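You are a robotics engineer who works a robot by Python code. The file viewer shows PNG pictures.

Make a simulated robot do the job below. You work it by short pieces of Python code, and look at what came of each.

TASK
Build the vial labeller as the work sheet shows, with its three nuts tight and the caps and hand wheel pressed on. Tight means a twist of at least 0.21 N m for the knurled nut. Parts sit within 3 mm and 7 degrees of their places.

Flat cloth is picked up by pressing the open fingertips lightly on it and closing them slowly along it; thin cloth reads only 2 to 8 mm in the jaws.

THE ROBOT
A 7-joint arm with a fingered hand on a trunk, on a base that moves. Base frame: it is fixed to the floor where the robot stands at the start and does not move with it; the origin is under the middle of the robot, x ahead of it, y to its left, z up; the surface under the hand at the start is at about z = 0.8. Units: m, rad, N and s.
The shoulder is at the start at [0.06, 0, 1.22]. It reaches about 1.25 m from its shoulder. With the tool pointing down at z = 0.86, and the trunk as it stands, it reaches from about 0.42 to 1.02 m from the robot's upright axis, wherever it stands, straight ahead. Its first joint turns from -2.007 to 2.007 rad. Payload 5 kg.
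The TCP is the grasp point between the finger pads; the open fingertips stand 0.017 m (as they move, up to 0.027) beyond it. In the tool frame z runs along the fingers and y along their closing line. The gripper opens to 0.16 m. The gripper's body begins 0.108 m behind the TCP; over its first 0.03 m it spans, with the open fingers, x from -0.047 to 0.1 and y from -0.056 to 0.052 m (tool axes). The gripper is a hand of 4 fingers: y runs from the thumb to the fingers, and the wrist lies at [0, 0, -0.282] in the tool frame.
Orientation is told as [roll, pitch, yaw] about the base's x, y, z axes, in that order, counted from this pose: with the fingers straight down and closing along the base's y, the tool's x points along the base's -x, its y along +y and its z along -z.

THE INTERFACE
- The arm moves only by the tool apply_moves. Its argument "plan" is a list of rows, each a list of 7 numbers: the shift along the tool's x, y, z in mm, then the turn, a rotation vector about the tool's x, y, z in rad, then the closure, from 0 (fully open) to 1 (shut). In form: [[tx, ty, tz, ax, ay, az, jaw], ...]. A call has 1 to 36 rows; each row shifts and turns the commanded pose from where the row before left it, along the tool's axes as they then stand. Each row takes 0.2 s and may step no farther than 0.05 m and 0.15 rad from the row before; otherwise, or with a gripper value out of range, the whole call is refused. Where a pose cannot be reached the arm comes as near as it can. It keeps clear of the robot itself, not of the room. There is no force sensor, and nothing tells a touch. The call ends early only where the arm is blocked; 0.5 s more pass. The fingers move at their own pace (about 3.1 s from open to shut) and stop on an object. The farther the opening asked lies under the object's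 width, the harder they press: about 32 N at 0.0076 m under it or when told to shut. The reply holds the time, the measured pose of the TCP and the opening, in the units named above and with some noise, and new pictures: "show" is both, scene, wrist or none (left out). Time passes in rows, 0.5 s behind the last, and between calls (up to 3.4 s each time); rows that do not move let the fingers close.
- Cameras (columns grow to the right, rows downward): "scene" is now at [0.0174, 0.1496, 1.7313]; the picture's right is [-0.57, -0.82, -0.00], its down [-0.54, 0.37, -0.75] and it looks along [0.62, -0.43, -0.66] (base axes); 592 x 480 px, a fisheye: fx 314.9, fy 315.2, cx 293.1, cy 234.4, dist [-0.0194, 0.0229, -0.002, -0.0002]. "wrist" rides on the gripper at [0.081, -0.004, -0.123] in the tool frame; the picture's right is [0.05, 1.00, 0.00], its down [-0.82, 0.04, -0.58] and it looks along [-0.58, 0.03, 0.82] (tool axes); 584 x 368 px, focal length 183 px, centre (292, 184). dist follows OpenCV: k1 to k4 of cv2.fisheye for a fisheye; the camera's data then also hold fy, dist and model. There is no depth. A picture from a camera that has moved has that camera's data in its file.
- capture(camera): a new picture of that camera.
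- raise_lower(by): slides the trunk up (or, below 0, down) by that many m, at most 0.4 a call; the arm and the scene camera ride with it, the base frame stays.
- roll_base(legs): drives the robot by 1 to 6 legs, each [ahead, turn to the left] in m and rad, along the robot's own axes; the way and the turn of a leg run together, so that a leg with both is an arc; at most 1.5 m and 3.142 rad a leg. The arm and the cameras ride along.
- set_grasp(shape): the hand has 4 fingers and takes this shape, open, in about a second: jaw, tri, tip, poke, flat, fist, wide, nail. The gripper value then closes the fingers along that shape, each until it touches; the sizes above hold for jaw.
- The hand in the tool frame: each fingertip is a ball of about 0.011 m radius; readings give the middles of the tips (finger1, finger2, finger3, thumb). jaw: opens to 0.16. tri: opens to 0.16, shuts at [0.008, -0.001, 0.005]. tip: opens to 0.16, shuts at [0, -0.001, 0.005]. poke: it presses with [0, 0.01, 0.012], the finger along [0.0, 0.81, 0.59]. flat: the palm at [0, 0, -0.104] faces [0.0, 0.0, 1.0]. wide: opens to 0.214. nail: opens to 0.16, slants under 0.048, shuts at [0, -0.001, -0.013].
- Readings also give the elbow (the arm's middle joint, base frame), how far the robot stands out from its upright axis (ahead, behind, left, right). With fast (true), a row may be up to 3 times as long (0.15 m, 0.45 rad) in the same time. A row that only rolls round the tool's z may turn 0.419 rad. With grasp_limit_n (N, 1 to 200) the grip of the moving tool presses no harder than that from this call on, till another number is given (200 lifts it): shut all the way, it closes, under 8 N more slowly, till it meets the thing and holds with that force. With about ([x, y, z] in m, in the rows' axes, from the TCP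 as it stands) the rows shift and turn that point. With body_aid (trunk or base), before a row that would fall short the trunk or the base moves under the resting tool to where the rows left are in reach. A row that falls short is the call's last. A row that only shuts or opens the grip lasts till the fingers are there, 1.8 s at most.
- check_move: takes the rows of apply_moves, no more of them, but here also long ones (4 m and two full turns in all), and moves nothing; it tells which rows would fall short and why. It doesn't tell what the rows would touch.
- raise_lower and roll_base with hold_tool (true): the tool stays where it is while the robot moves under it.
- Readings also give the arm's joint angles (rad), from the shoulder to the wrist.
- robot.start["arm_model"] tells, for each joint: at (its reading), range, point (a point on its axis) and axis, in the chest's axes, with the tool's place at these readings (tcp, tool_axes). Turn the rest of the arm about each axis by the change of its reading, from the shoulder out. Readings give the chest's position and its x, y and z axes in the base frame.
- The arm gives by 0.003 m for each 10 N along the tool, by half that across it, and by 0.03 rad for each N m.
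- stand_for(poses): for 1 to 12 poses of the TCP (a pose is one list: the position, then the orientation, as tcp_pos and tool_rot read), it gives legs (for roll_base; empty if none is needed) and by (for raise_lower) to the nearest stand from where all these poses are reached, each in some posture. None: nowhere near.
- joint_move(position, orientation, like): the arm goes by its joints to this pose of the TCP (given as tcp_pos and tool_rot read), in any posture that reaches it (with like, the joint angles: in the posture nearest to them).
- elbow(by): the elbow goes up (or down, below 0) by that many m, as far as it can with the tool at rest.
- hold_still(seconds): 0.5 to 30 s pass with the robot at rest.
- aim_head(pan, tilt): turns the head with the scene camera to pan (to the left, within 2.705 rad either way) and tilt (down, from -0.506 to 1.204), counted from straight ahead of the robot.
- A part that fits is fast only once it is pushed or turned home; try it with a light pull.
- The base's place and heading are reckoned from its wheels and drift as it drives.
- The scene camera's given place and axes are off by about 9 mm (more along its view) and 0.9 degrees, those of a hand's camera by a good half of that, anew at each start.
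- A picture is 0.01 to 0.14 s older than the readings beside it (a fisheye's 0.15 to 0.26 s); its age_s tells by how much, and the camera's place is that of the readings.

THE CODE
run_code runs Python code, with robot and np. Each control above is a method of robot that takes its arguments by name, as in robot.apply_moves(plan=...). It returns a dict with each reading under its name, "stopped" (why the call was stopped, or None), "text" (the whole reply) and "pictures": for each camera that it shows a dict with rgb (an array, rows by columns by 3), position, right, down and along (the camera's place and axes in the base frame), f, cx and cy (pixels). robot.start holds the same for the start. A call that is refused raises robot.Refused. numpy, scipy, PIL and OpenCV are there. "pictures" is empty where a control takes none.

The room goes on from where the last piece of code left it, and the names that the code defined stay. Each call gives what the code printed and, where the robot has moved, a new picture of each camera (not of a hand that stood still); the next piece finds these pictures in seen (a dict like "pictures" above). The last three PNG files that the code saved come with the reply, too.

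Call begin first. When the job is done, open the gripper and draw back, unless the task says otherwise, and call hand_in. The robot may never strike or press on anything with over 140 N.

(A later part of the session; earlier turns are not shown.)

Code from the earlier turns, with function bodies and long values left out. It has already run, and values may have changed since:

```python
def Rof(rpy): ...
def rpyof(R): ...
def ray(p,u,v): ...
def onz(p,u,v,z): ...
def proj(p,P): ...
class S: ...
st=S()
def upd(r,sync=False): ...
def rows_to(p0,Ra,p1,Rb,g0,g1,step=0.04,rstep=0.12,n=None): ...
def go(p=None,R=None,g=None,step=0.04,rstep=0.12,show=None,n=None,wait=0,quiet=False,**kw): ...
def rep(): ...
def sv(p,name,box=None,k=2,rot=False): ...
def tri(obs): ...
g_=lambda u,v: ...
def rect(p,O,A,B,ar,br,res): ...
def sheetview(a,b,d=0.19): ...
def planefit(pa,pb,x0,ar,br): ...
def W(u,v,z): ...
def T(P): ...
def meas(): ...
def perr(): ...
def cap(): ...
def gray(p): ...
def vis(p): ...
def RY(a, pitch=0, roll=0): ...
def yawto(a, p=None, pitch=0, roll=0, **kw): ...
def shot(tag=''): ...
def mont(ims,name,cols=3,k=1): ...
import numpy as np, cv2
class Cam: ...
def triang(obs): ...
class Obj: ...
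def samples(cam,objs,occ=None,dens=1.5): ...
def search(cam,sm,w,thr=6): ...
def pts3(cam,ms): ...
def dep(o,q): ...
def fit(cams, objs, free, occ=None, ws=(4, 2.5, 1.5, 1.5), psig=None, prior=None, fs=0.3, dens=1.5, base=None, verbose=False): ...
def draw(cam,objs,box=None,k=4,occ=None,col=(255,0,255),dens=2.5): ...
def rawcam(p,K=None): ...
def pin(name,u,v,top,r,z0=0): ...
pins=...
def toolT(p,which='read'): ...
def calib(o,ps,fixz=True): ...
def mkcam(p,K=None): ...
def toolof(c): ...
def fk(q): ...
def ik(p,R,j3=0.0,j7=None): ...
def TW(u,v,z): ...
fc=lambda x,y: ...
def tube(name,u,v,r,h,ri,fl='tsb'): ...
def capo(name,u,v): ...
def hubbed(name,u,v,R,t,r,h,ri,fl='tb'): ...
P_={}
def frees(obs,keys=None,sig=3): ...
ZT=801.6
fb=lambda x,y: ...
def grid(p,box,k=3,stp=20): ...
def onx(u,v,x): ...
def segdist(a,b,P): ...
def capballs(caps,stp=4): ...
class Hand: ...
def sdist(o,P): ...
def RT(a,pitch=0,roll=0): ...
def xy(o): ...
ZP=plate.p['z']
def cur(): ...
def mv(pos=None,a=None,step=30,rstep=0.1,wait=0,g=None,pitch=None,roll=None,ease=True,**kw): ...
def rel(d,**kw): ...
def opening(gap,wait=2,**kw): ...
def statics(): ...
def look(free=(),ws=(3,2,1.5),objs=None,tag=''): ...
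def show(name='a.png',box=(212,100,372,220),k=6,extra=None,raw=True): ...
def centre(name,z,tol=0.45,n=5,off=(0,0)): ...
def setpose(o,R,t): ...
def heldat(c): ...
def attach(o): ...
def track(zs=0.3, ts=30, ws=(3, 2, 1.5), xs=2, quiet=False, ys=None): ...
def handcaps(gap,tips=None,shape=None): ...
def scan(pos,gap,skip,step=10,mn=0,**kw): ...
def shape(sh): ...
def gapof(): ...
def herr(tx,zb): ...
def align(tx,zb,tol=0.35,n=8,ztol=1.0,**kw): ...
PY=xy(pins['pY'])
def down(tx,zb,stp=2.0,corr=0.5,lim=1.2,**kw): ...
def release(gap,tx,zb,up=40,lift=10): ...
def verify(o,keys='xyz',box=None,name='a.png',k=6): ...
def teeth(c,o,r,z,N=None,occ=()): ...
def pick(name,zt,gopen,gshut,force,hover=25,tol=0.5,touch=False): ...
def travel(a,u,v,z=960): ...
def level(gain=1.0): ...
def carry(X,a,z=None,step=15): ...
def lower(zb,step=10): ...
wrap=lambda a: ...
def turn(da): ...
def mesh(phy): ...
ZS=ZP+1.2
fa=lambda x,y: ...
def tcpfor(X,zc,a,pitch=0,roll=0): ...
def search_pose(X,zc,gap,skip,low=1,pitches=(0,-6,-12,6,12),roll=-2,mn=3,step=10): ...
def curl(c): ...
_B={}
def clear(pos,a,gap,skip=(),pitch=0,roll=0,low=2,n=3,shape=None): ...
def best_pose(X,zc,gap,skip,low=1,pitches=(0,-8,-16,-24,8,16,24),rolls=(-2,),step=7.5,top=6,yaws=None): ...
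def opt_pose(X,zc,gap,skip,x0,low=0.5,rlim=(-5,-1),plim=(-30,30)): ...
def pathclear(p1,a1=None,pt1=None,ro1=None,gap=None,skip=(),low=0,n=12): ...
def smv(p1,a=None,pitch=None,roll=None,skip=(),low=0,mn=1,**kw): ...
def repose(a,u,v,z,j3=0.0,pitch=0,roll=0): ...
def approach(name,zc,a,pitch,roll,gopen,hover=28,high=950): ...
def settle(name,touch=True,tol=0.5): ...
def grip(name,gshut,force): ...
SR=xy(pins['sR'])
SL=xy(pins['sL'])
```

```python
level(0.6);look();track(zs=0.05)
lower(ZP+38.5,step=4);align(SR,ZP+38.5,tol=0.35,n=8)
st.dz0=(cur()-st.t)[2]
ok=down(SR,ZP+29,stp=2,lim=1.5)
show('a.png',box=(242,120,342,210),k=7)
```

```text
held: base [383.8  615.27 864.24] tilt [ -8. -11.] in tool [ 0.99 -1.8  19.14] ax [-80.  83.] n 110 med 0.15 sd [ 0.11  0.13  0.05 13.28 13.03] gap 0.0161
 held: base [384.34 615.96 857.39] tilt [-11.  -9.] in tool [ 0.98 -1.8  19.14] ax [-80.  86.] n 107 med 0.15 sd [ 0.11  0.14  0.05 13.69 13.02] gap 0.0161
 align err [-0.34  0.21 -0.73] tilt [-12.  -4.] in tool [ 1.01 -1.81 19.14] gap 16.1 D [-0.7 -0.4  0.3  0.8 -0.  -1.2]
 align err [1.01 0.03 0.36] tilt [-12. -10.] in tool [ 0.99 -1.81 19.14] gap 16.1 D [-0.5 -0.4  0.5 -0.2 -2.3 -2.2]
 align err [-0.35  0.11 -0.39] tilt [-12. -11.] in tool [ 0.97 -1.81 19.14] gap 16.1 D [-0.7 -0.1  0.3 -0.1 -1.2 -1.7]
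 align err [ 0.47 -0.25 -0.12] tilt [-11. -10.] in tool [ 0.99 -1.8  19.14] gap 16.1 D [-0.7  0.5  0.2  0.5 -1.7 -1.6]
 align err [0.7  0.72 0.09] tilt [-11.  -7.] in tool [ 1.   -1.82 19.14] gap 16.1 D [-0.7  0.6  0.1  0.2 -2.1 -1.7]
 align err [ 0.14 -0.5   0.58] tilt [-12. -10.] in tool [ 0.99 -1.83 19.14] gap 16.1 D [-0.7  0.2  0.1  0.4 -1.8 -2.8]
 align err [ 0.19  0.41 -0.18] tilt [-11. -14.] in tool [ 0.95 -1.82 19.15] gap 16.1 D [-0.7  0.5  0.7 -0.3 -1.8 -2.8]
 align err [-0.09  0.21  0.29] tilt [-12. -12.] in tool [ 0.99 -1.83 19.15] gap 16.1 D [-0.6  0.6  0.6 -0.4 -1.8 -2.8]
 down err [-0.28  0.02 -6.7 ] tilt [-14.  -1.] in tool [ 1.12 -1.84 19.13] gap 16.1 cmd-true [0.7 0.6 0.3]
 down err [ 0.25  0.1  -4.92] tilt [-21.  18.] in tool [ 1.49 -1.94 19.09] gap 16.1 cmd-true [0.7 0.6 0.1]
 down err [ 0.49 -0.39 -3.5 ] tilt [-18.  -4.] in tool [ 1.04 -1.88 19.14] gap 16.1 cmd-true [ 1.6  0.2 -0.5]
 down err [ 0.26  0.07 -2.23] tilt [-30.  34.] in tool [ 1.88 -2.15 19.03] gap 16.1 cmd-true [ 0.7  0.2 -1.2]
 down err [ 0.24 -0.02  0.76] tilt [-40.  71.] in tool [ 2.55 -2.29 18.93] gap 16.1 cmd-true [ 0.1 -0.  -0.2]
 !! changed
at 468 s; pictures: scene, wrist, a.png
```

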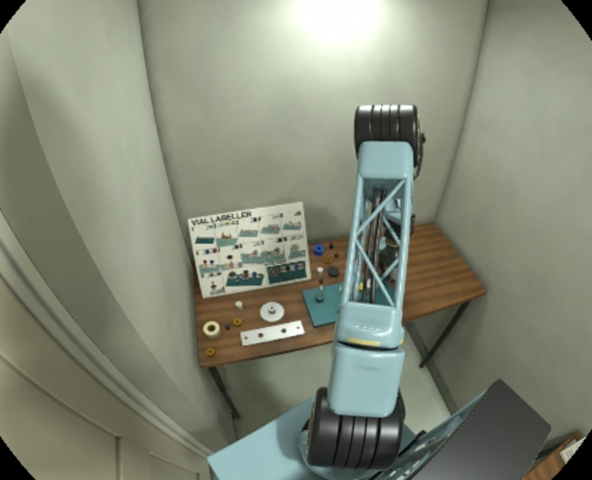

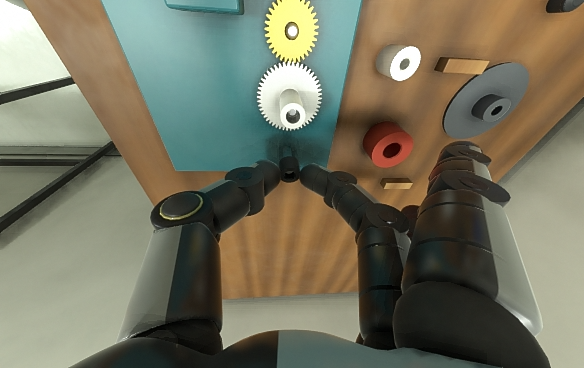

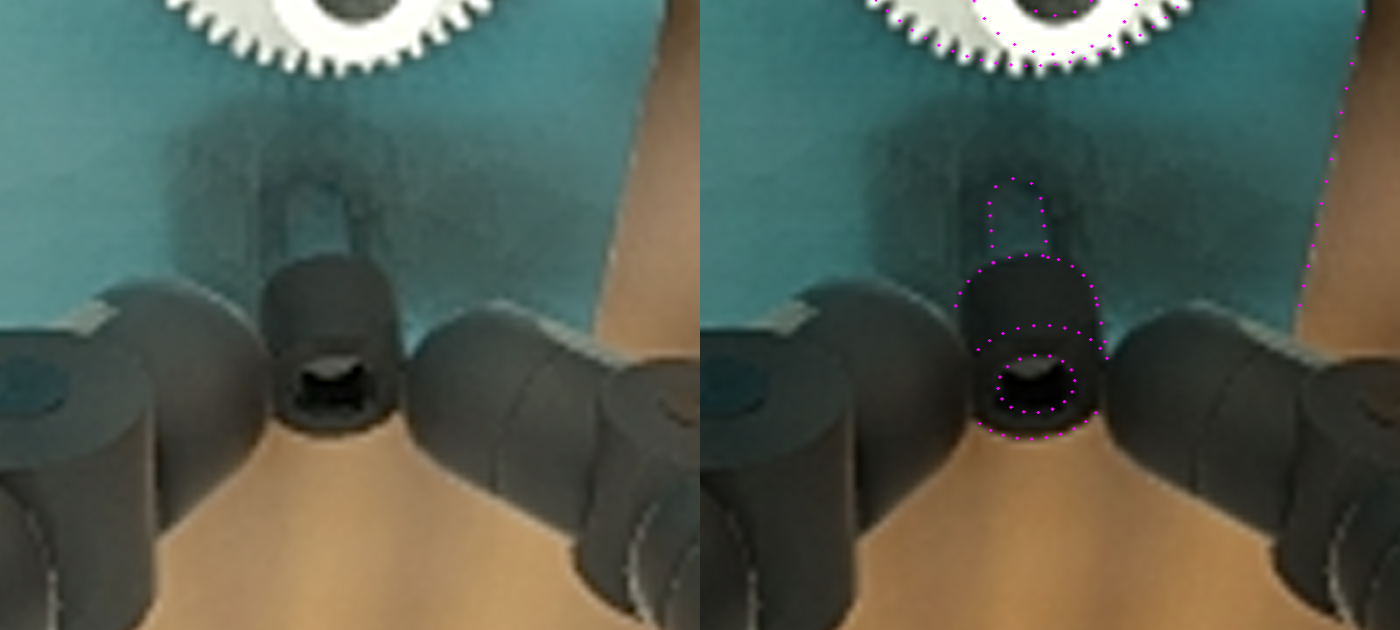

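```python
def gerr(tx):
    R,t=st.hobj.pose();piv=st.t+st.Rt@np.array([0,0,5.]);g=t+R[:,2]*((piv-t)@R[:,2]);return np.array(tx)-g[:2]
def slide(tx,zb,stp=4.0,corr=0.6,dz=2.0,**kw):
    g0=gapof();ds=[(cur()-st.t)[2]]
    for i in range(40):
        e=herr(tx,zb);ge=gerr(tx)
        if e[2]>-0.6: break
        rel([*(np.clip(ge,-1.5,1.5)*corr),max(e[2],-stp)],wait=1,step=5);look();track(quiet=True,**{'zs':0.05,**kw});o=st.hobj;e=herr(tx,zb);d=(cur()-st.t)[2]
        print(' slide base err',e.round(2),'grip err',gerr(tx).round(2),'tilt',np.round([o.p['tx'],o.p['ty']]),'gap',round(gapof(),1),'dz',round(d,1))
        if abs(gapof()-g0)>2 or d<np.median(ds)-dz or np.hypot(*e[:2])>1.8 or np.hypot(o.p['tx'],o.p['ty'])>150: print(' !! changed');return False
        ds.append(d)
    return True
ok=slide(SR,ZS+2,stp=4)
if ok: o=release(27,SR,ZS,up=45);verify(o)
else: show('a.png',box=(242,120,342,210),k=7)
```

```text
slide base err [  0.75   0.81 -22.07] grip err [-0.01  0.44] tilt [-26.  53.] gap 16.1 dz -1.3
 slide base err [  0.43   0.48 -18.  ] grip err [0.18 0.2 ] tilt [-19.  18.] gap 16.1 dz -1.2
 slide base err [  0.86   0.32 -13.91] grip err [0.2  0.09] tilt [-15.  46.] gap 16.1 dz -1.1
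 slide base err [ 0.7   0.18 -9.77] grip err [0.06 0.04] tilt [-10.  44.] gap 16.1 dz -1.0
 slide base err [ 0.96 -0.11 -6.02] grip err [0.3  0.13] tilt [17. 46.] gap 16.1 dz -1.2
 slide base err [ 0.95 -0.14 -1.78] grip err [0.32 0.15] tilt [20. 44.] gap 16.1 dz -1.0
 slide base err [ 1.07  0.37 -0.69] grip err [-0.02  0.6 ] tilt [17. 76.] gap 15.5 dz -1.7
 slide base err [1.47 0.4  0.34] grip err [0.72 0.3 ] tilt [-7. 52.] gap 15.0 dz -1.4
 verify sp1 {'x': np.float64(-0.17), 'y': np.float64(0.4), 'z': -0.47} sd [0.61 0.11 1.17]
at 477 s; pictures: scene, wrist, a.png
```

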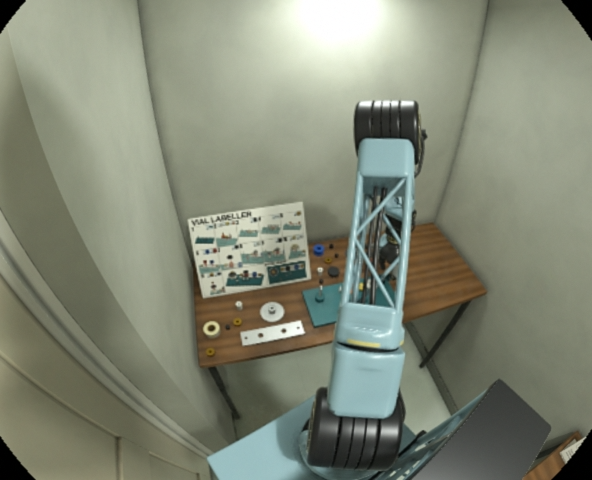

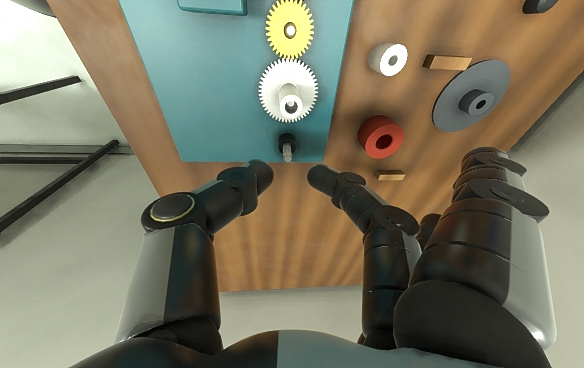

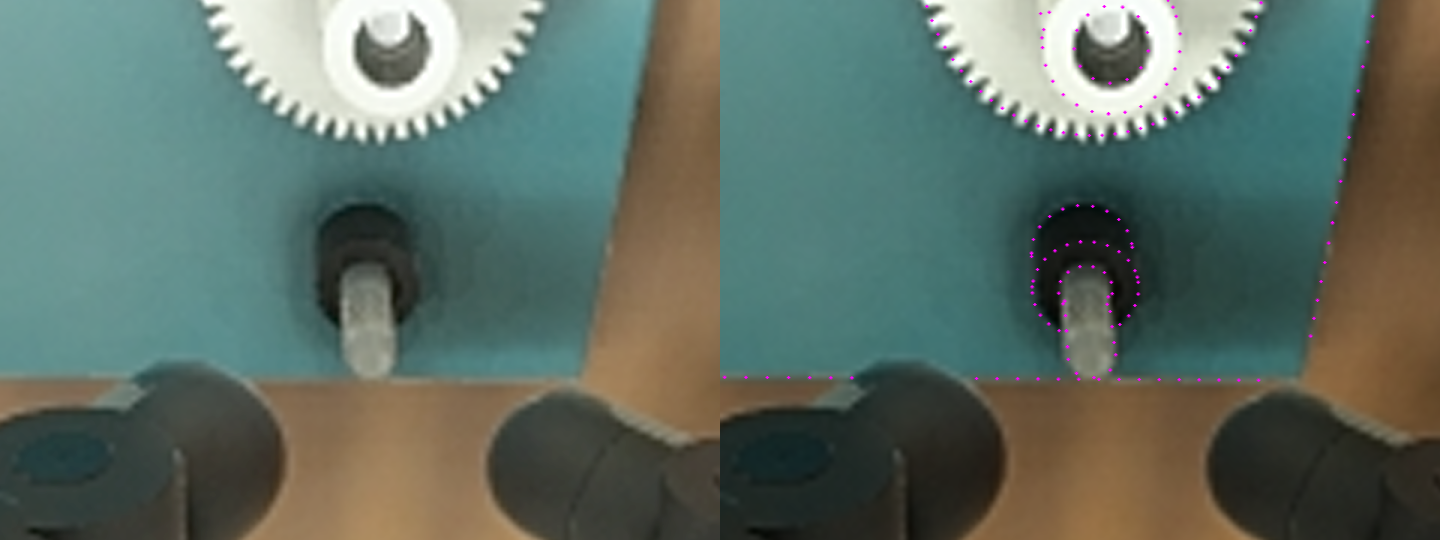

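```python
for a in (70,-112): print(a,ik(TW(*SL,850),RY(a,-20,-3.5),0.0)[0].round(2),clear(tcpfor(SL,ZS+16,a,-20,-3.5),a,26,['sL','plate'],-20,-3.5,0.7))
print(ik(TW(262,871,820),RY(40,-20,-3.5),0.0)[0].round(2))
mv([*cur()[:2],980],step=25);repose(39,270,760,980,pitch=-20,roll=-3)
approach('sp2',ZT+13.3,39,-20,-3,26);show(k=4.5)
```

```text
70 [0.9  0.85 0.   1.87 0.59 0.63 2.45] [('orange', 11.9), ('r1', 12.0), ('plate*', 12.1)]
-112 [ 0.58  0.82  0.    1.97 -0.81  0.5   0.92] [('wheel', 7.2), ('orange', 12.2), ('block', 16.1)]
[ 0.86  1.16  0.1   1.2   0.39  0.73 -3.  ]
repose None [1.026, 0.791, 0.22, 1.592, 0.286, 0.71, -2.974] elbow [0.21 0.37 1.55]
clear [('blue', 5.3), ('nut3', 7.0), ('back', 9.7)]
 centre err [-0.92  0.66 -0.45] D [-0.2 -0.7  0.3 -0.1  1.1 -0.2] n 789 part [262.43 870.74]
at 488 s; pictures: scene, wrist, a.png
```

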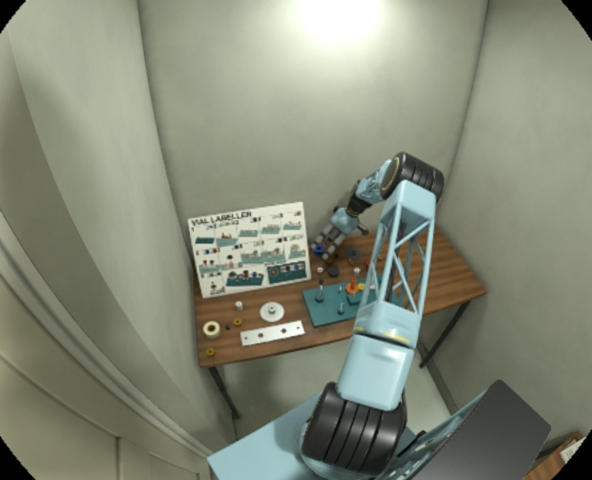

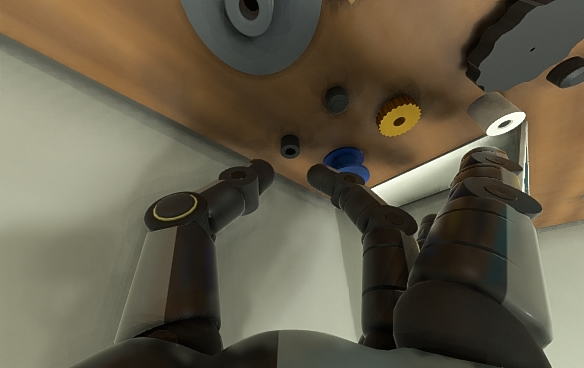

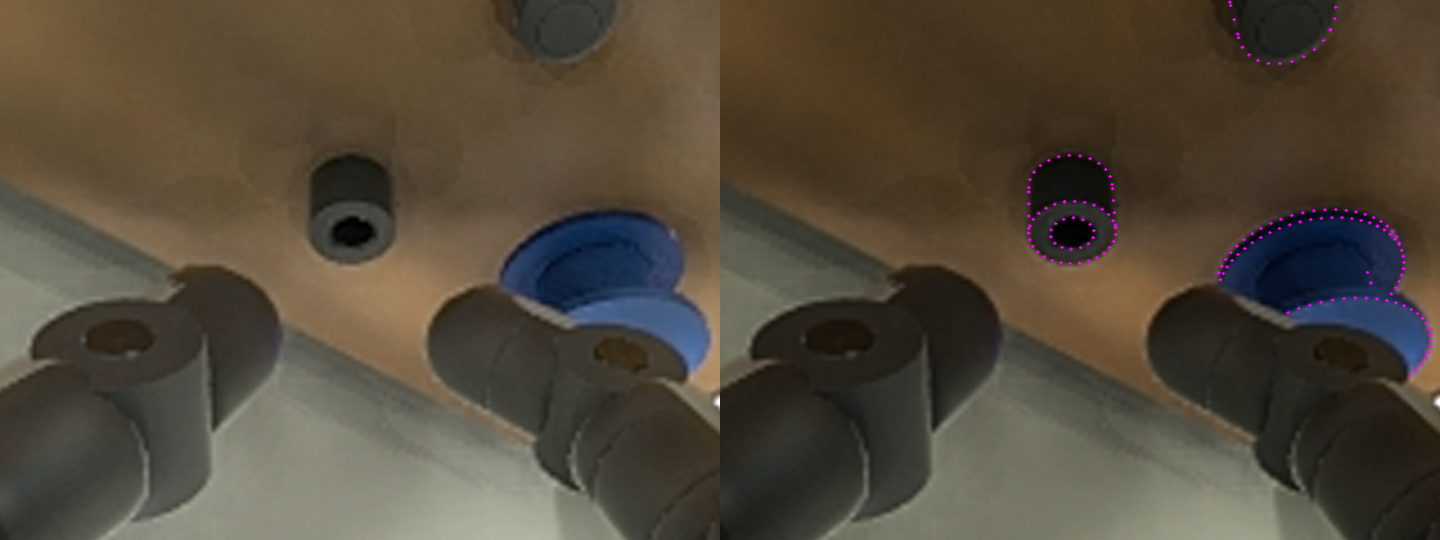

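```python
settle('sp2');grip('sp2',11,3);show('a.png',box=(242,130,342,210),k=7)
assert abs(gapof()-16)<2.5
smv([*cur()[:2],870],step=8,low=0.5,mn=0);smv([270,740,960],step=12,low=0.5);look();track(zs=0.05)
carry(SL,-112,z=950);lower(ZP+36+10);align(SL,ZP+46,tol=0.7);show('b.png',box=(242,120,342,210),k=7)
```

```text
centre err [-1.25  0.55 -0.17] D [ 0.4 -0.5  0.5  1.5  0.7  0.8] n 829 part [262.47 870.75]
 centre err [ 0.42 -0.67  0.08] D [-0.7 -0.8  0.1  0.8  1.4  0.9] n 829 part [262.5  870.74]
 centre err [ 0.46 -0.56  0.12] D [-0.7 -0.8  0.1  0.9  1.5 -0. ] n 818 part [262.46 870.75]
 centre err [-0.62  0.51  0.01] D [ 0.4 -0.9  0.1  0.5  0.2  0.3] n 833 part [262.49 870.72]
 centre err [-0.08  0.32  0.01] D [ 0.4 -0.8  0.1  0.8  0.7  0.2] n 831 part [262.49 870.73]
 before closing: mid [262.65 870.56 816.85] [262.51 870.73] cmd-true [-1.3  0.2 -3.1]
 gap 0.0148 [[30.0, 112.0, -4.0], [0.0, 16.0, 6.0], [-31.0, 114.0, -6.0], [0.0, -22.0, 4.0]]
 held: base [264.38 871.98 801.55] tilt [-1.  4.] in tool [ 4.67 -2.26 19.61] ax [-340.   42.] n 124 med 0.26 sd [0.1  0.1  0.05 8.13 8.15] gap 0.0148
 held: base [262.52 871.45 803.02] tilt [ 6. 10.] in tool [ 4.58 -2.07 19.65] ax [-330.   50.] n 96 med 0.22 sd [ 0.12  0.11  0.05 13.59 14.13] gap 0.0142
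 held: base [271.12 742.36 939.53] tilt [ 5. -1.] in tool [ 4.71 -2.26 19.6 ] ax [-337.   55.] n 132 med 0.18 sd [0.1  0.1  0.05 9.3  9.87] gap 0.0142
 held: base [206.09 616.01 929.89] tilt [-14.  -3.] in tool [ 5.1  -2.28 19.46] ax [-337.   63.] n 131 med 0.14 sd [0.1  0.1  0.05 9.53 9.39] gap 0.014
[-0.154, 0.937, -0.979, 1.977, 0.661, 0.641, -0.382]
 held: base [205.72 617.36 864.91] tilt [-15.   5.] in tool [ 5.13 -2.47 19.45] ax [-336.   72.] n 128 med 0.19 sd [0.11 0.1  0.05 9.66 9.77] gap 0.014
 align err [-1.36 -0.82 -0.78] tilt [-15.   7.] in tool [ 5.13 -2.49 19.45] gap 14.0 D [ 1.2  0.4  0.3  0.1  1.4 -2.3]
 align err [ 0.04 -0.21 -0.56] tilt [-18.   5.] in tool [ 5.06 -2.5  19.48] gap 14.0 D [ 1.  -0.1 -0.1 -0.4  0.3 -2.3]
at 514 s; pictures: scene, wrist, a.png, b.png
```

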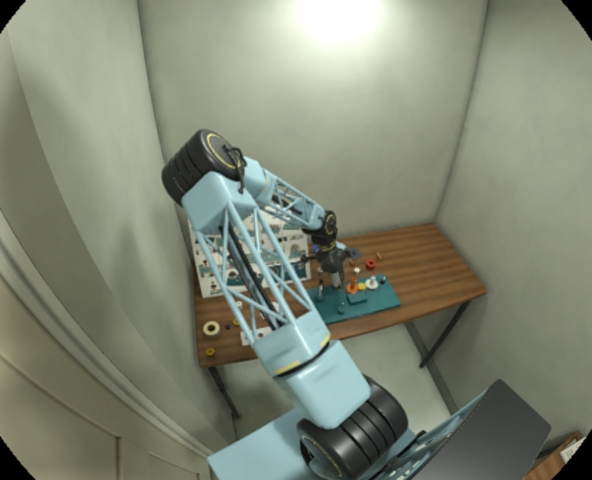

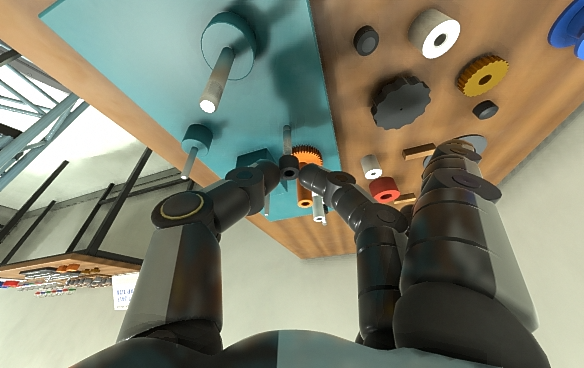

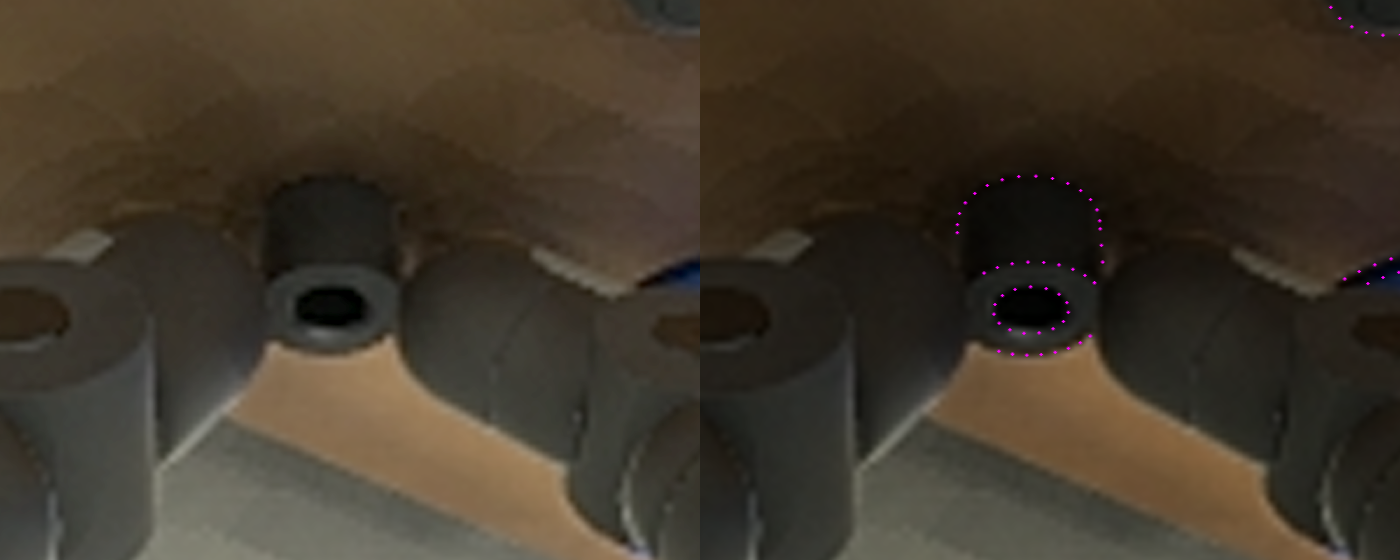

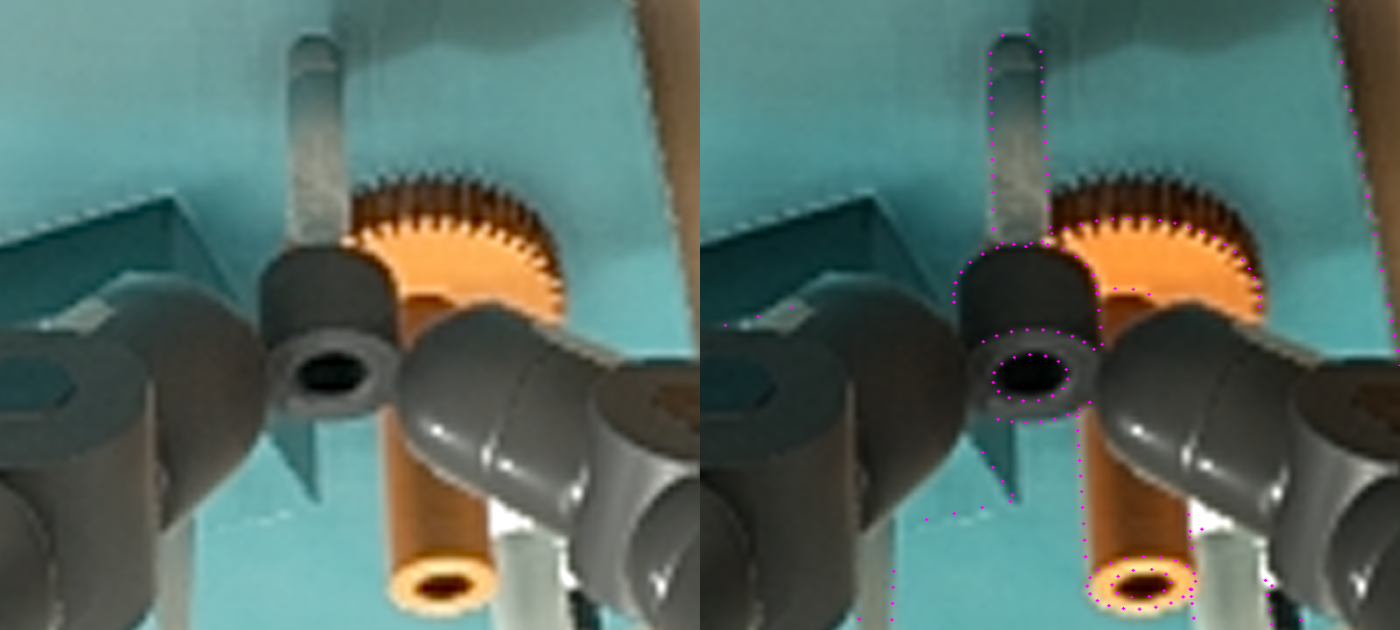

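```python
def insert(X,ztop,zend,tol=0.35,stp=4,n=8,**kw):
    lower(ztop+3,step=4);align(X,ztop+3,tol=tol,n=n,**kw)
    st.dz0=(cur()-st.t)[2]
    ok=down(X,ztop-2.5,stp=2,lim=1.5,corr=0.3,**kw)
    if ok: ok=slide(X,zend,stp=stp,**kw)
    return ok
ok=insert(SL,ZP+35.5,ZS+3)
if ok: o=release(26,SL,ZS,up=50);verify(o)
else: show('a.png',box=(242,120,342,210),k=7)
```

```text
held: base [204.33 617.33 855.48] tilt [-4.  9.] in tool [ 5.24 -2.3  19.44] ax [-343.   65.] n 126 med 0.2 sd [0.1  0.1  0.05 9.72 9.44] gap 0.014
 align err [ 0.01 -0.84  1.16] tilt [-3.  8.] in tool [ 5.24 -2.27 19.46] gap 14.0 D [ 0.9 -0.9  0.4  1.5  0.1 -1.6]
 align err [0.19 0.35 0.21] tilt [-14.   9.] in tool [ 5.15 -2.48 19.49] gap 14.0 D [ 0.8 -0.1 -0.5  0.9  0.8 -1.6]
 align err [-0.07 -0.69 -0.66] tilt [-16.   6.] in tool [ 5.11 -2.46 19.51] gap 14.0 D [ 0.1 -0.9 -0.2  0.4  0.  -1.5]
 align err [0.1  0.26 0.53] tilt [-16.   8.] in tool [ 5.11 -2.48 19.52] gap 14.0 D [-0.   0.2  0.5  0.6  0.1 -1.6]
 down err [ 0.24  0.02 -2.65] tilt [-15.   9.] in tool [ 5.16 -2.43 19.51] gap 14.0 cmd-true [-1.1 -1.2  0.1]
 down err [ 0.62  0.6  -0.61] tilt [20. 83.] in tool [ 6.23 -2.36 19.09] gap 14.0 cmd-true [-1.7 -0.1  0.2]
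 down err [ 0.67  0.36 -0.47] tilt [20. 75.] in tool [ 6.13 -2.24 19.14] gap 14.0 cmd-true [-1.3 -0.1 -0.3]
 slide base err [  0.65  -0.04 -24.93] grip err [-0.3   0.06] tilt [ 6. 61.] gap 14.0 dz 0.1
 slide base err [  0.82  -0.03 -20.86] grip err [0.05 0.13] tilt [10. 49.] gap 14.0 dz 0.1
 slide base err [  0.68   0.   -16.69] grip err [0.21 0.08] tilt [ 5. 30.] gap 14.0 dz 0.3
 slide base err [  1.7    0.14 -12.92] grip err [ 0.98 -0.34] tilt [-31.  46.] gap 13.9 dz 0.0
 slide base err [ 1.5   0.26 -8.59] grip err [ 1.09 -0.51] tilt [-49.  26.] gap 13.9 dz 0.4
 slide base err [ 1.29  0.2  -4.84] grip err [ 0.59 -0.42] tilt [-39.  45.] gap 14.0 dz 0.1
 slide base err [ 1.83  0.13 -0.73] grip err [ 0.98 -0.5 ] tilt [-40.  55.] gap 14.0 dz 0.2
 !! changed
at 523 s; pictures: scene, wrist, a.png
```

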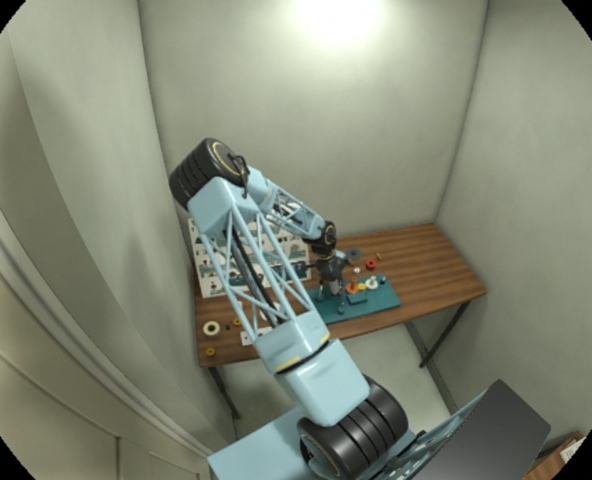

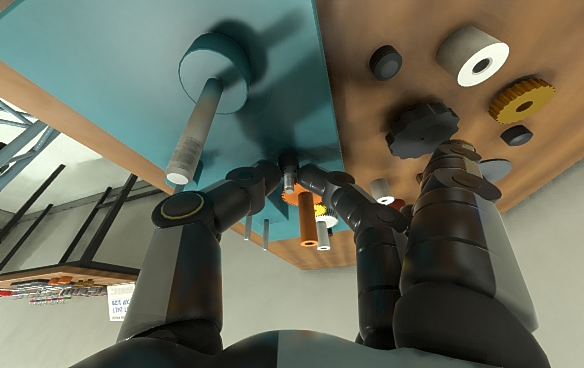

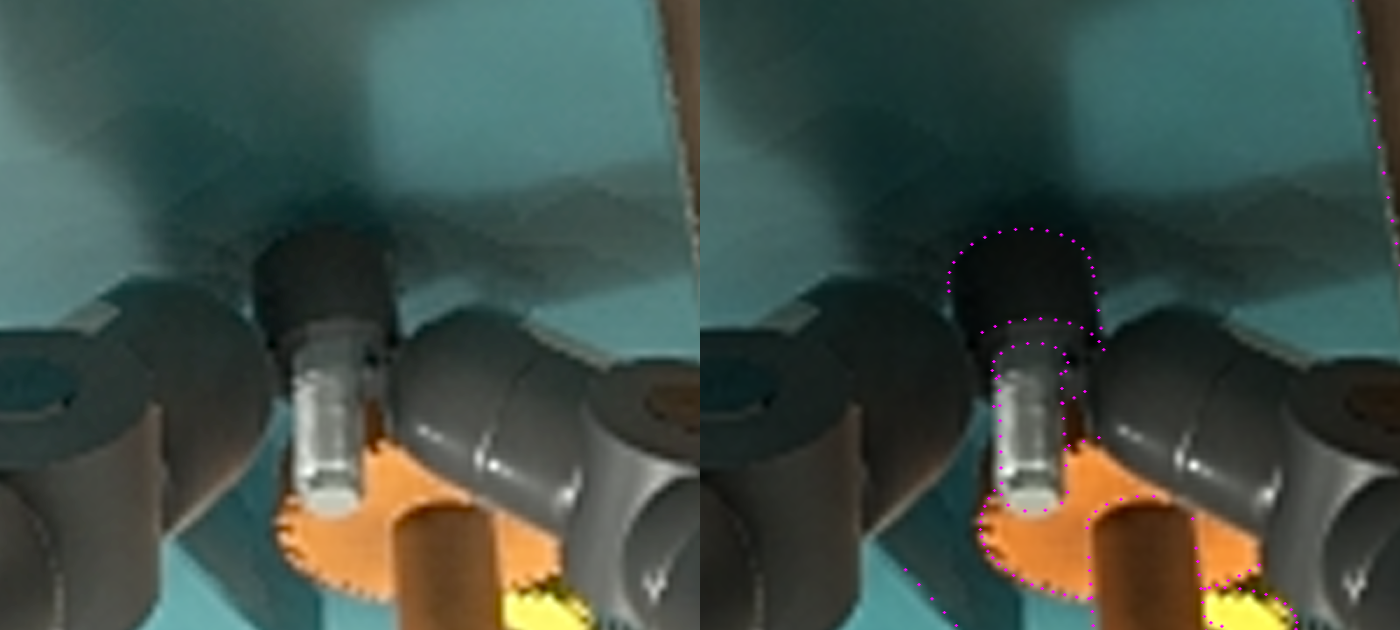

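```python
o=release(26,SL,ZS,up=60);verify(o)
_hc2=handcaps
def handcaps(gap,tips=None,shape=None):
    caps=_hc2(gap,tips,shape)
    if (shape or st.shape)=='jaw':
        caps=caps[:10]+[(a+[x,0,0],b+[x,0,0],r) for x in(30,-30) for a,b,r in caps[5:10]]
    return caps
_clear=clear
def clear(pos,a,gap,skip=(),pitch=0,roll=0,low=2,n=3,shape=None):
    if (shape or st.shape)=='jaw':
        key=(gap,'jaw',low)
        if key not in _B:
            caps=handcaps(gap,shape='jaw');n1=len(capballs(caps,6))
            caps+=[(np.array([x,y,-125.]),np.array([x,y,-300.]),25) for x in(-24,24) for y in(-30,28)]+[(np.array([50,0,-130.]),np.array([85,0,-130.]),22)]
            _B[key]=capballs(caps,6),n1
    return _clear(pos,a,gap,skip,pitch,roll,low,n,shape)
mv([*cur()[:2],1000],step=25);repose(-90,-60,515,980);opening(160,wait=0);shape('jaw');opening(64)
br=P_['bridge'];look([(br,'x',3),(br,'y',3),(br,'yaw',30),(P_['reeld'],'x',3),(P_['reeld'],'y',3)]);print(br.p,xy(P_['reeld']))
print(clear([*xy(br),818.6],-90,62,['bridge'][:0]+['bridge']))
for du in(0,5,10): print(du,[clear([PY[0]+du,PY[1],ZS+13.3+17+dz],-90,g_,['bridge','plate']) for dz,g_ in((7,52),(7,62))])
show('b.png',box=(180,0,400,220),k=3.3)
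```

```text
verify sp2 {'x': np.float64(-0.32), 'y': np.float64(-0.13), 'z': 0.1} sd [0.6  0.22 0.93]
repose None [0.26, 0.393, -0.014, 2.323, 0.005, 0.426, 0.08] elbow [-0.04  0.29  1.67]
{'x': -69.55948655214061, 'y': 515.1392973676457, 'z': 801.6, 'tx': 0.0, 'ty': 0.0, 'yaw': 0.08420286242052505, 'L': 106.06366131230097, 'w': 26.99974574928636, 'h': 6.607614811725164, 'r1': 4.677003973048116, 'r2': 9.14965957162416} [-51.141  605.8753]
[('reeld', 0.7), ('nut2', 54.8), ('rol1', 76.9)]
0 [[('block', 3.8), ('r3', 5.0), ('white', 14.2)], [('block', 3.8), ('r3', 4.1), ('white', 17.1)]]
5 [[('block', 6.7), ('r3', 9.6), ('white', 13.6)], [('block', 6.7), ('r3', 9.0), ('white', 16.5)]]
10 [[('block', 10.3), ('white', 13.5), ('r3', 14.4)], [('block', 10.3), ('r3', 13.8), ('white', 16.3)]]
at 538 s; pictures: scene, wrist, a.png, b.png
```

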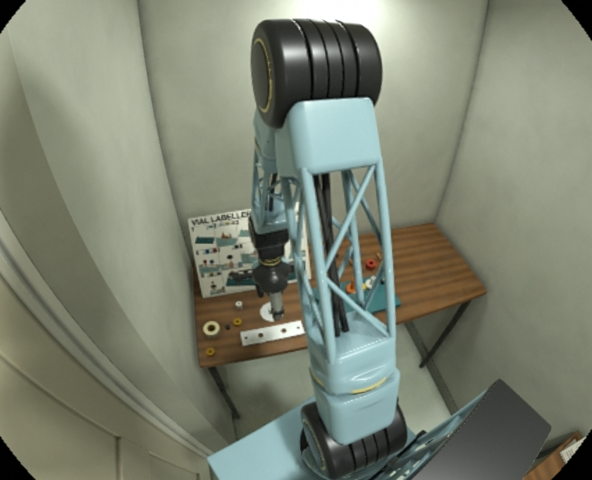

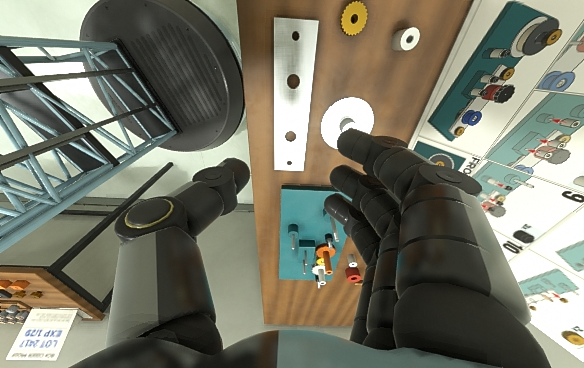

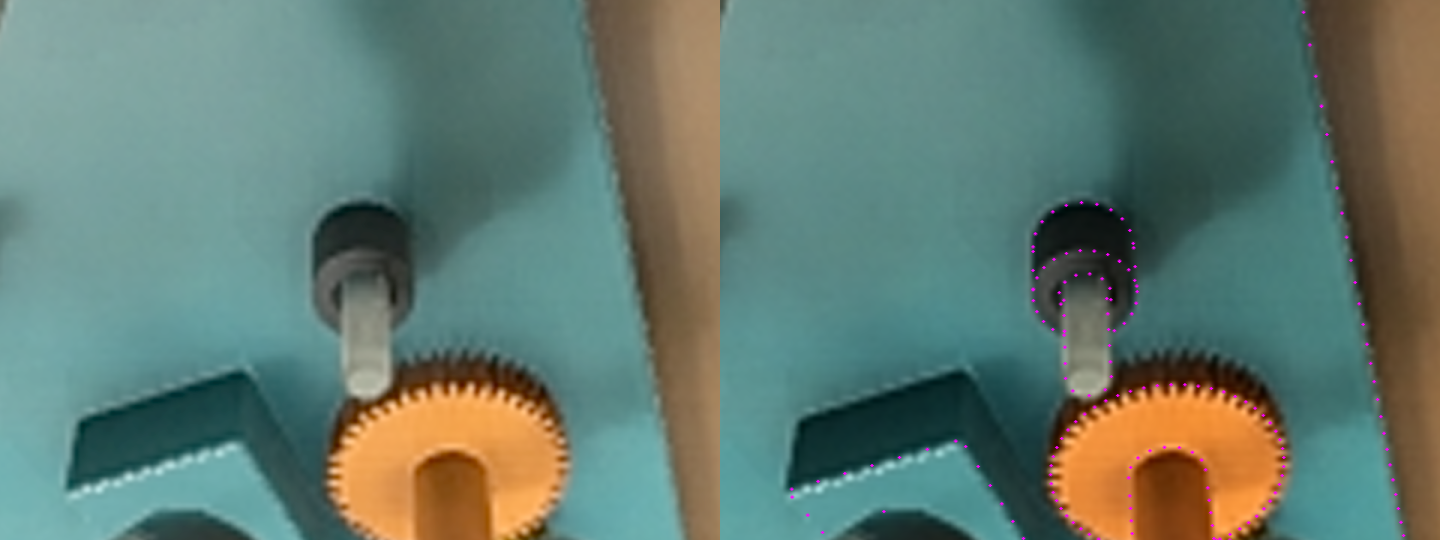

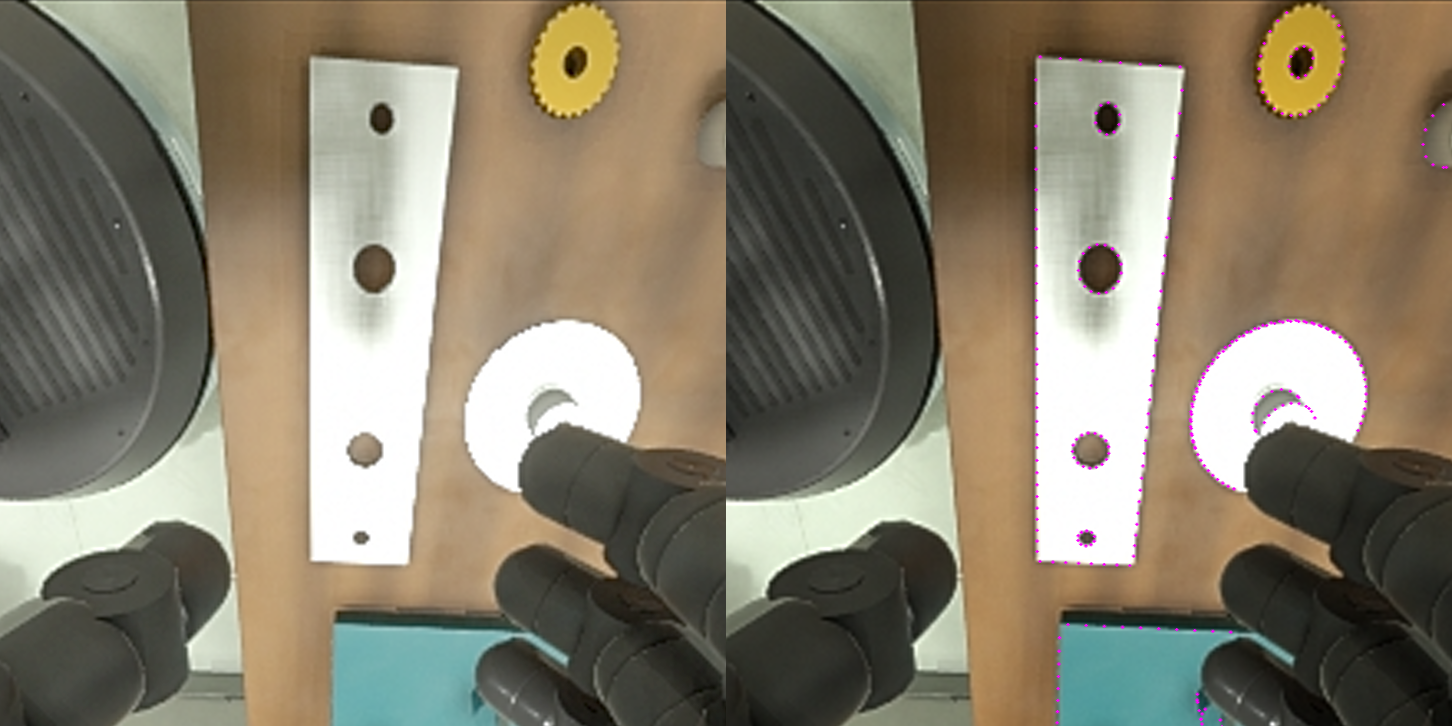

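```python
opening(60)
smv([br.p['x']+4,br.p['y'],840],step=20,wait=2);centre('bridge',840,tol=1,off=(4,0))
rel([0,0,-19],step=6,wait=2);centre('bridge',821,tol=0.7,off=(4,0))
rel([0,0,-4],step=2,wait=2);look([(br,'x',2),(br,'y',2),(br,'yaw',20)]);print(st.t,cur())
for gp in (52,46,40):
    r=opening(gp,wait=3,grasp_limit_n=8);print(gp,r['finger_gap'],(np.array(r['fingertips'])*1000).round().tolist())
look([(br,'x',2),(br,'y',2),(br,'yaw',20)]);attach(br);track(zs=0.05,ys=20)
rel([0,0,5],step=1.5,wait=2)
for i in range(3):
    look();track(zs=2,ys=20);upd(robot.hold_still(seconds=1.5))
print((np.array(st.r['fingertips'])*1000).round().tolist())
show('a.png',box=(200,0,380,260),k=3.3)
```

```text
centre err [-0.43 -0.28  0.21] D [ 0.5  1.3  0.1 -0.4 -0.1 -2.2] n 717 part [-69.76 515.34]
 centre err [-0.28 -0.04 -0.08] D [ 0.6  1.4  0.2 -1.4  1.2 -2. ] n 655 part [-69.81 515.3 ]
[-65.3841 515.8626 818.6182] [-65.5595 515.1393 817.    ]
52 0.0504 [[30.0, 35.0, 6.0], [0.0, 35.0, 7.0], [-31.0, 34.0, 6.0], [1.0, -38.0, 3.0]]
46 0.0482 [[30.0, 35.0, 5.0], [0.0, 35.0, 7.0], [-29.0, 33.0, 6.0], [-1.0, -36.0, 4.0]]
40 0.0483 [[30.0, 35.0, 5.0], [0.0, 35.0, 7.0], [-29.0, 33.0, 6.0], [-1.0, -36.0, 4.0]]
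 held: base [-69.65 515.35 801.54] tilt [-3.  2.] in tool [ 4.16 -0.81 17.06] ax [-1.  5.] n 528 med 0.12 sd [0.04 0.05 0.04 4.47 0.72 0.32] gap 0.0483
 held: base [-69.27 515.3  801.19] tilt [ 1. -0.] in tool [ 4.15 -1.04 21.89] ax [-1.  2.] n 487 med 0.12 sd [0.04 0.05 0.07 4.9  0.83 0.33] gap 0.0372
 held: base [-69.34 514.79 801.03] tilt [-1. -1.] in tool [ 4.11 -0.9  21.85] ax [-1.  5.] n 492 med 0.12 sd [0.04 0.07 0.07 4.92 0.84 0.33] gap 0.0396
 held: base [-69.37 514.81 801.11] tilt [-0. -1.] in tool [ 4.15 -0.76 21.76] ax [-2.  3.] n 494 med 0.13 sd [0.04 0.07 0.07 4.96 0.84 0.33] gap 0.0404
[[30.0, 30.0, 6.0], [-0.0, 30.0, 6.0], [-30.0, 30.0, 6.0], [0.0, -31.0, 4.0]]
at 555 s; pictures: scene, wrist, a.png
```

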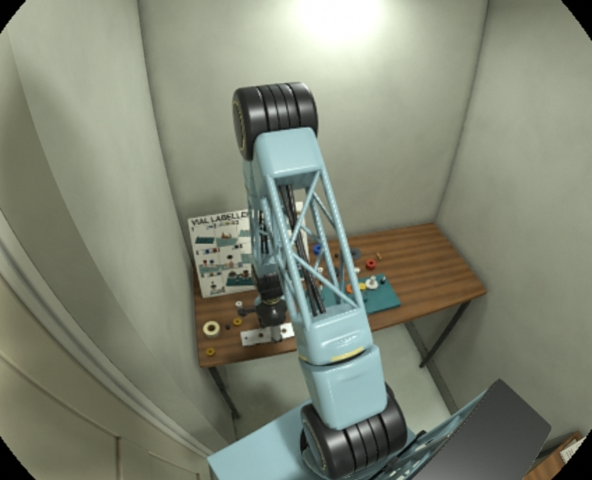

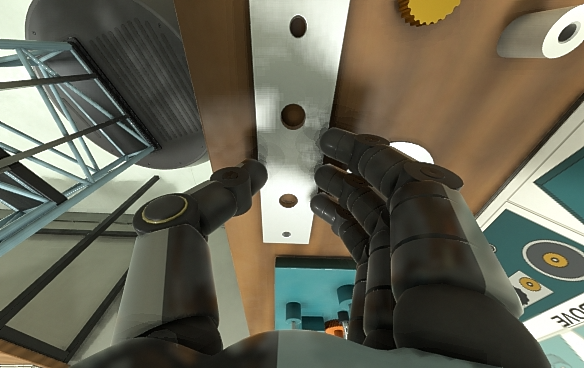

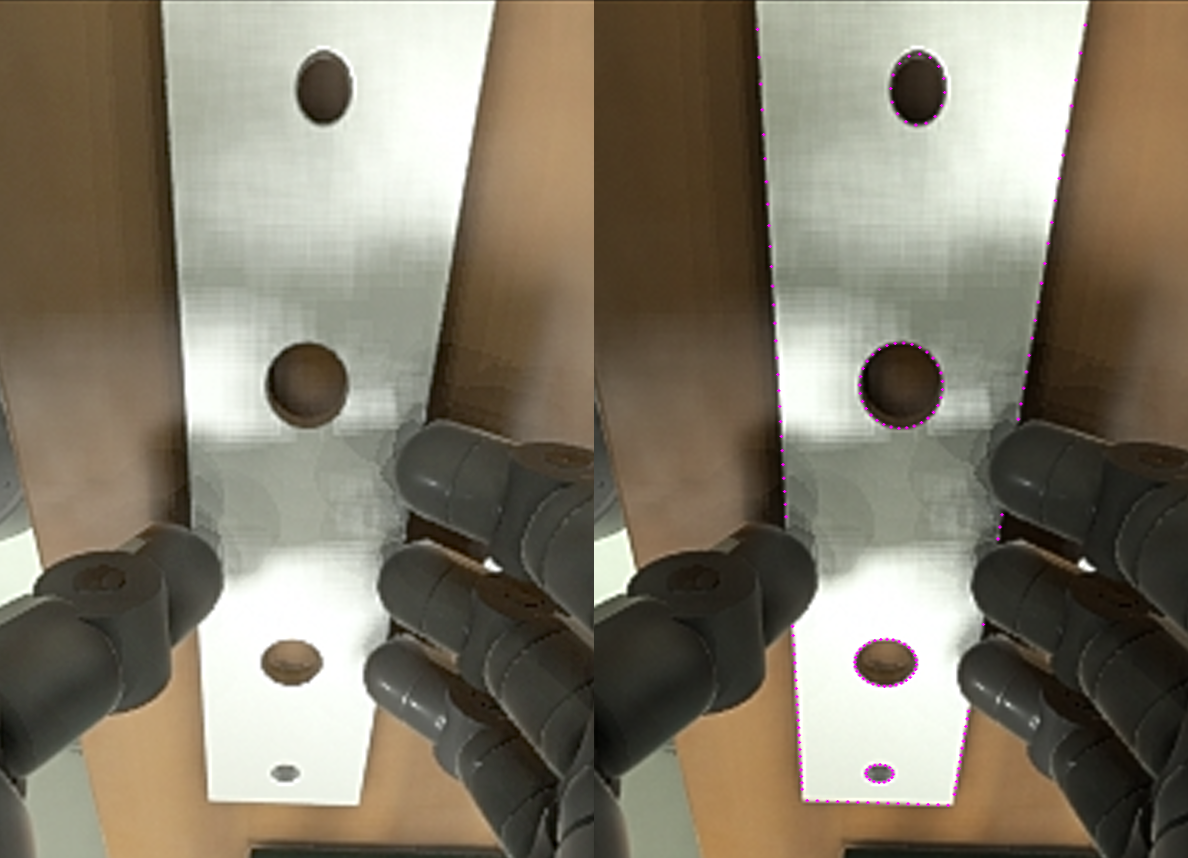

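```python
st.held=None
def tipsw():
    return (np.array(st.r['fingertips'])*1000)@st.Rt.T+st.t
def trial(dz,force,roll=0):
    opening(60,wait=1);mv([br.p['x']+4,br.p['y'],823],roll=roll,wait=1,step=4);centre('bridge',823,tol=0.9,off=(4,0),n=2)
    rel([0,0,-4.4-dz],step=1.5,wait=2);look();print('pressed: tcp',st.t.round(1),'cmd',cur().round(1),'tip heights',(tipsw()[:,2]-ZT).round(1))
    r=opening(40,wait=5,grasp_limit_n=force);look([(br,'x',2),(br,'y',2),(br,'yaw',20)]);print('closed',gapof(),'tcp',st.t.round(1),(tipsw()[:,2]-ZT).round(1))
    attach(br);rel([0,0,dz+3],step=2,wait=1);look();track(zs=3,ys=20,ts=60);upd(robot.hold_still(seconds=2));look();o=track(zs=3,ys=20,ts=60)
    if o.p['z']<ZT+1: st.held=None;return False
    return True
ok=trial(6,4,-1)
if not ok: ok=trial(6,14,-1)
show('a.png',box=(200,0,380,260),k=3.3)
```

```text
centre err [ 0.06 -0.84 -0.74] D [-0.   0.4  0.2 -0.6  1.6  0.3] n 691 part [-69.26 514.66]
pressed: tcp [-65.1 516.  818.3] cmd [-65.7 515.4 812.6] tip heights [10.5 11.  11.7 11.6]
closed 51.6 tcp [-65.7 514.8 818.5] [11.5 10.2 11.5 12.5]
 held: base [-69.27 513.28 801.15] tilt [-0. -0.] in tool [ 3.98 -2.95 20.93] ax [ 3. 18.] n 509 med 0.11 sd [0.04 0.05 0.07 4.95 0.82 0.33] gap 0.0418
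 held: base [-69.32 513.29 801.1 ] tilt [-7. -1.] in tool [ 3.99 -2.88 21.24] ax [ 3. 23.] n 503 med 0.11 sd [0.04 0.07 0.07 4.81 0.81 0.33] gap 0.0406
 centre err [ 0.18 -0.24 -0.13] D [ 1.3 -0.   0.2  0.4  3.7  0.6] n 675 part [-69.15 513.11]
pressed: tcp [-65.2 513.6 818.1] cmd [-65.4 512.8 812.6] tip heights [10.8 11.3 10.6 11.8]
closed 50.9 tcp [-65.4 512.9 818.5] [11.1 11.1 10.4 13.7]
 held: base [-69.24 510.34 801.1 ] tilt [-1.  0.] in tool [ 3.6  -3.04 20.94] ax [ 2. 19.] n 504 med 0.12 sd [0.04 0.05 0.07 4.98 0.85 0.33] gap 0.0409
 held: base [-69.11 510.3  801.08] tilt [-3.  0.] in tool [ 3.62 -3.55 21.74] ax [ 3. 18.] n 503 med 0.12 sd [0.04 0.07 0.07 4.81 0.83 0.33] gap 0.0407
at 575 s; pictures: scene, wrist, a.png
```

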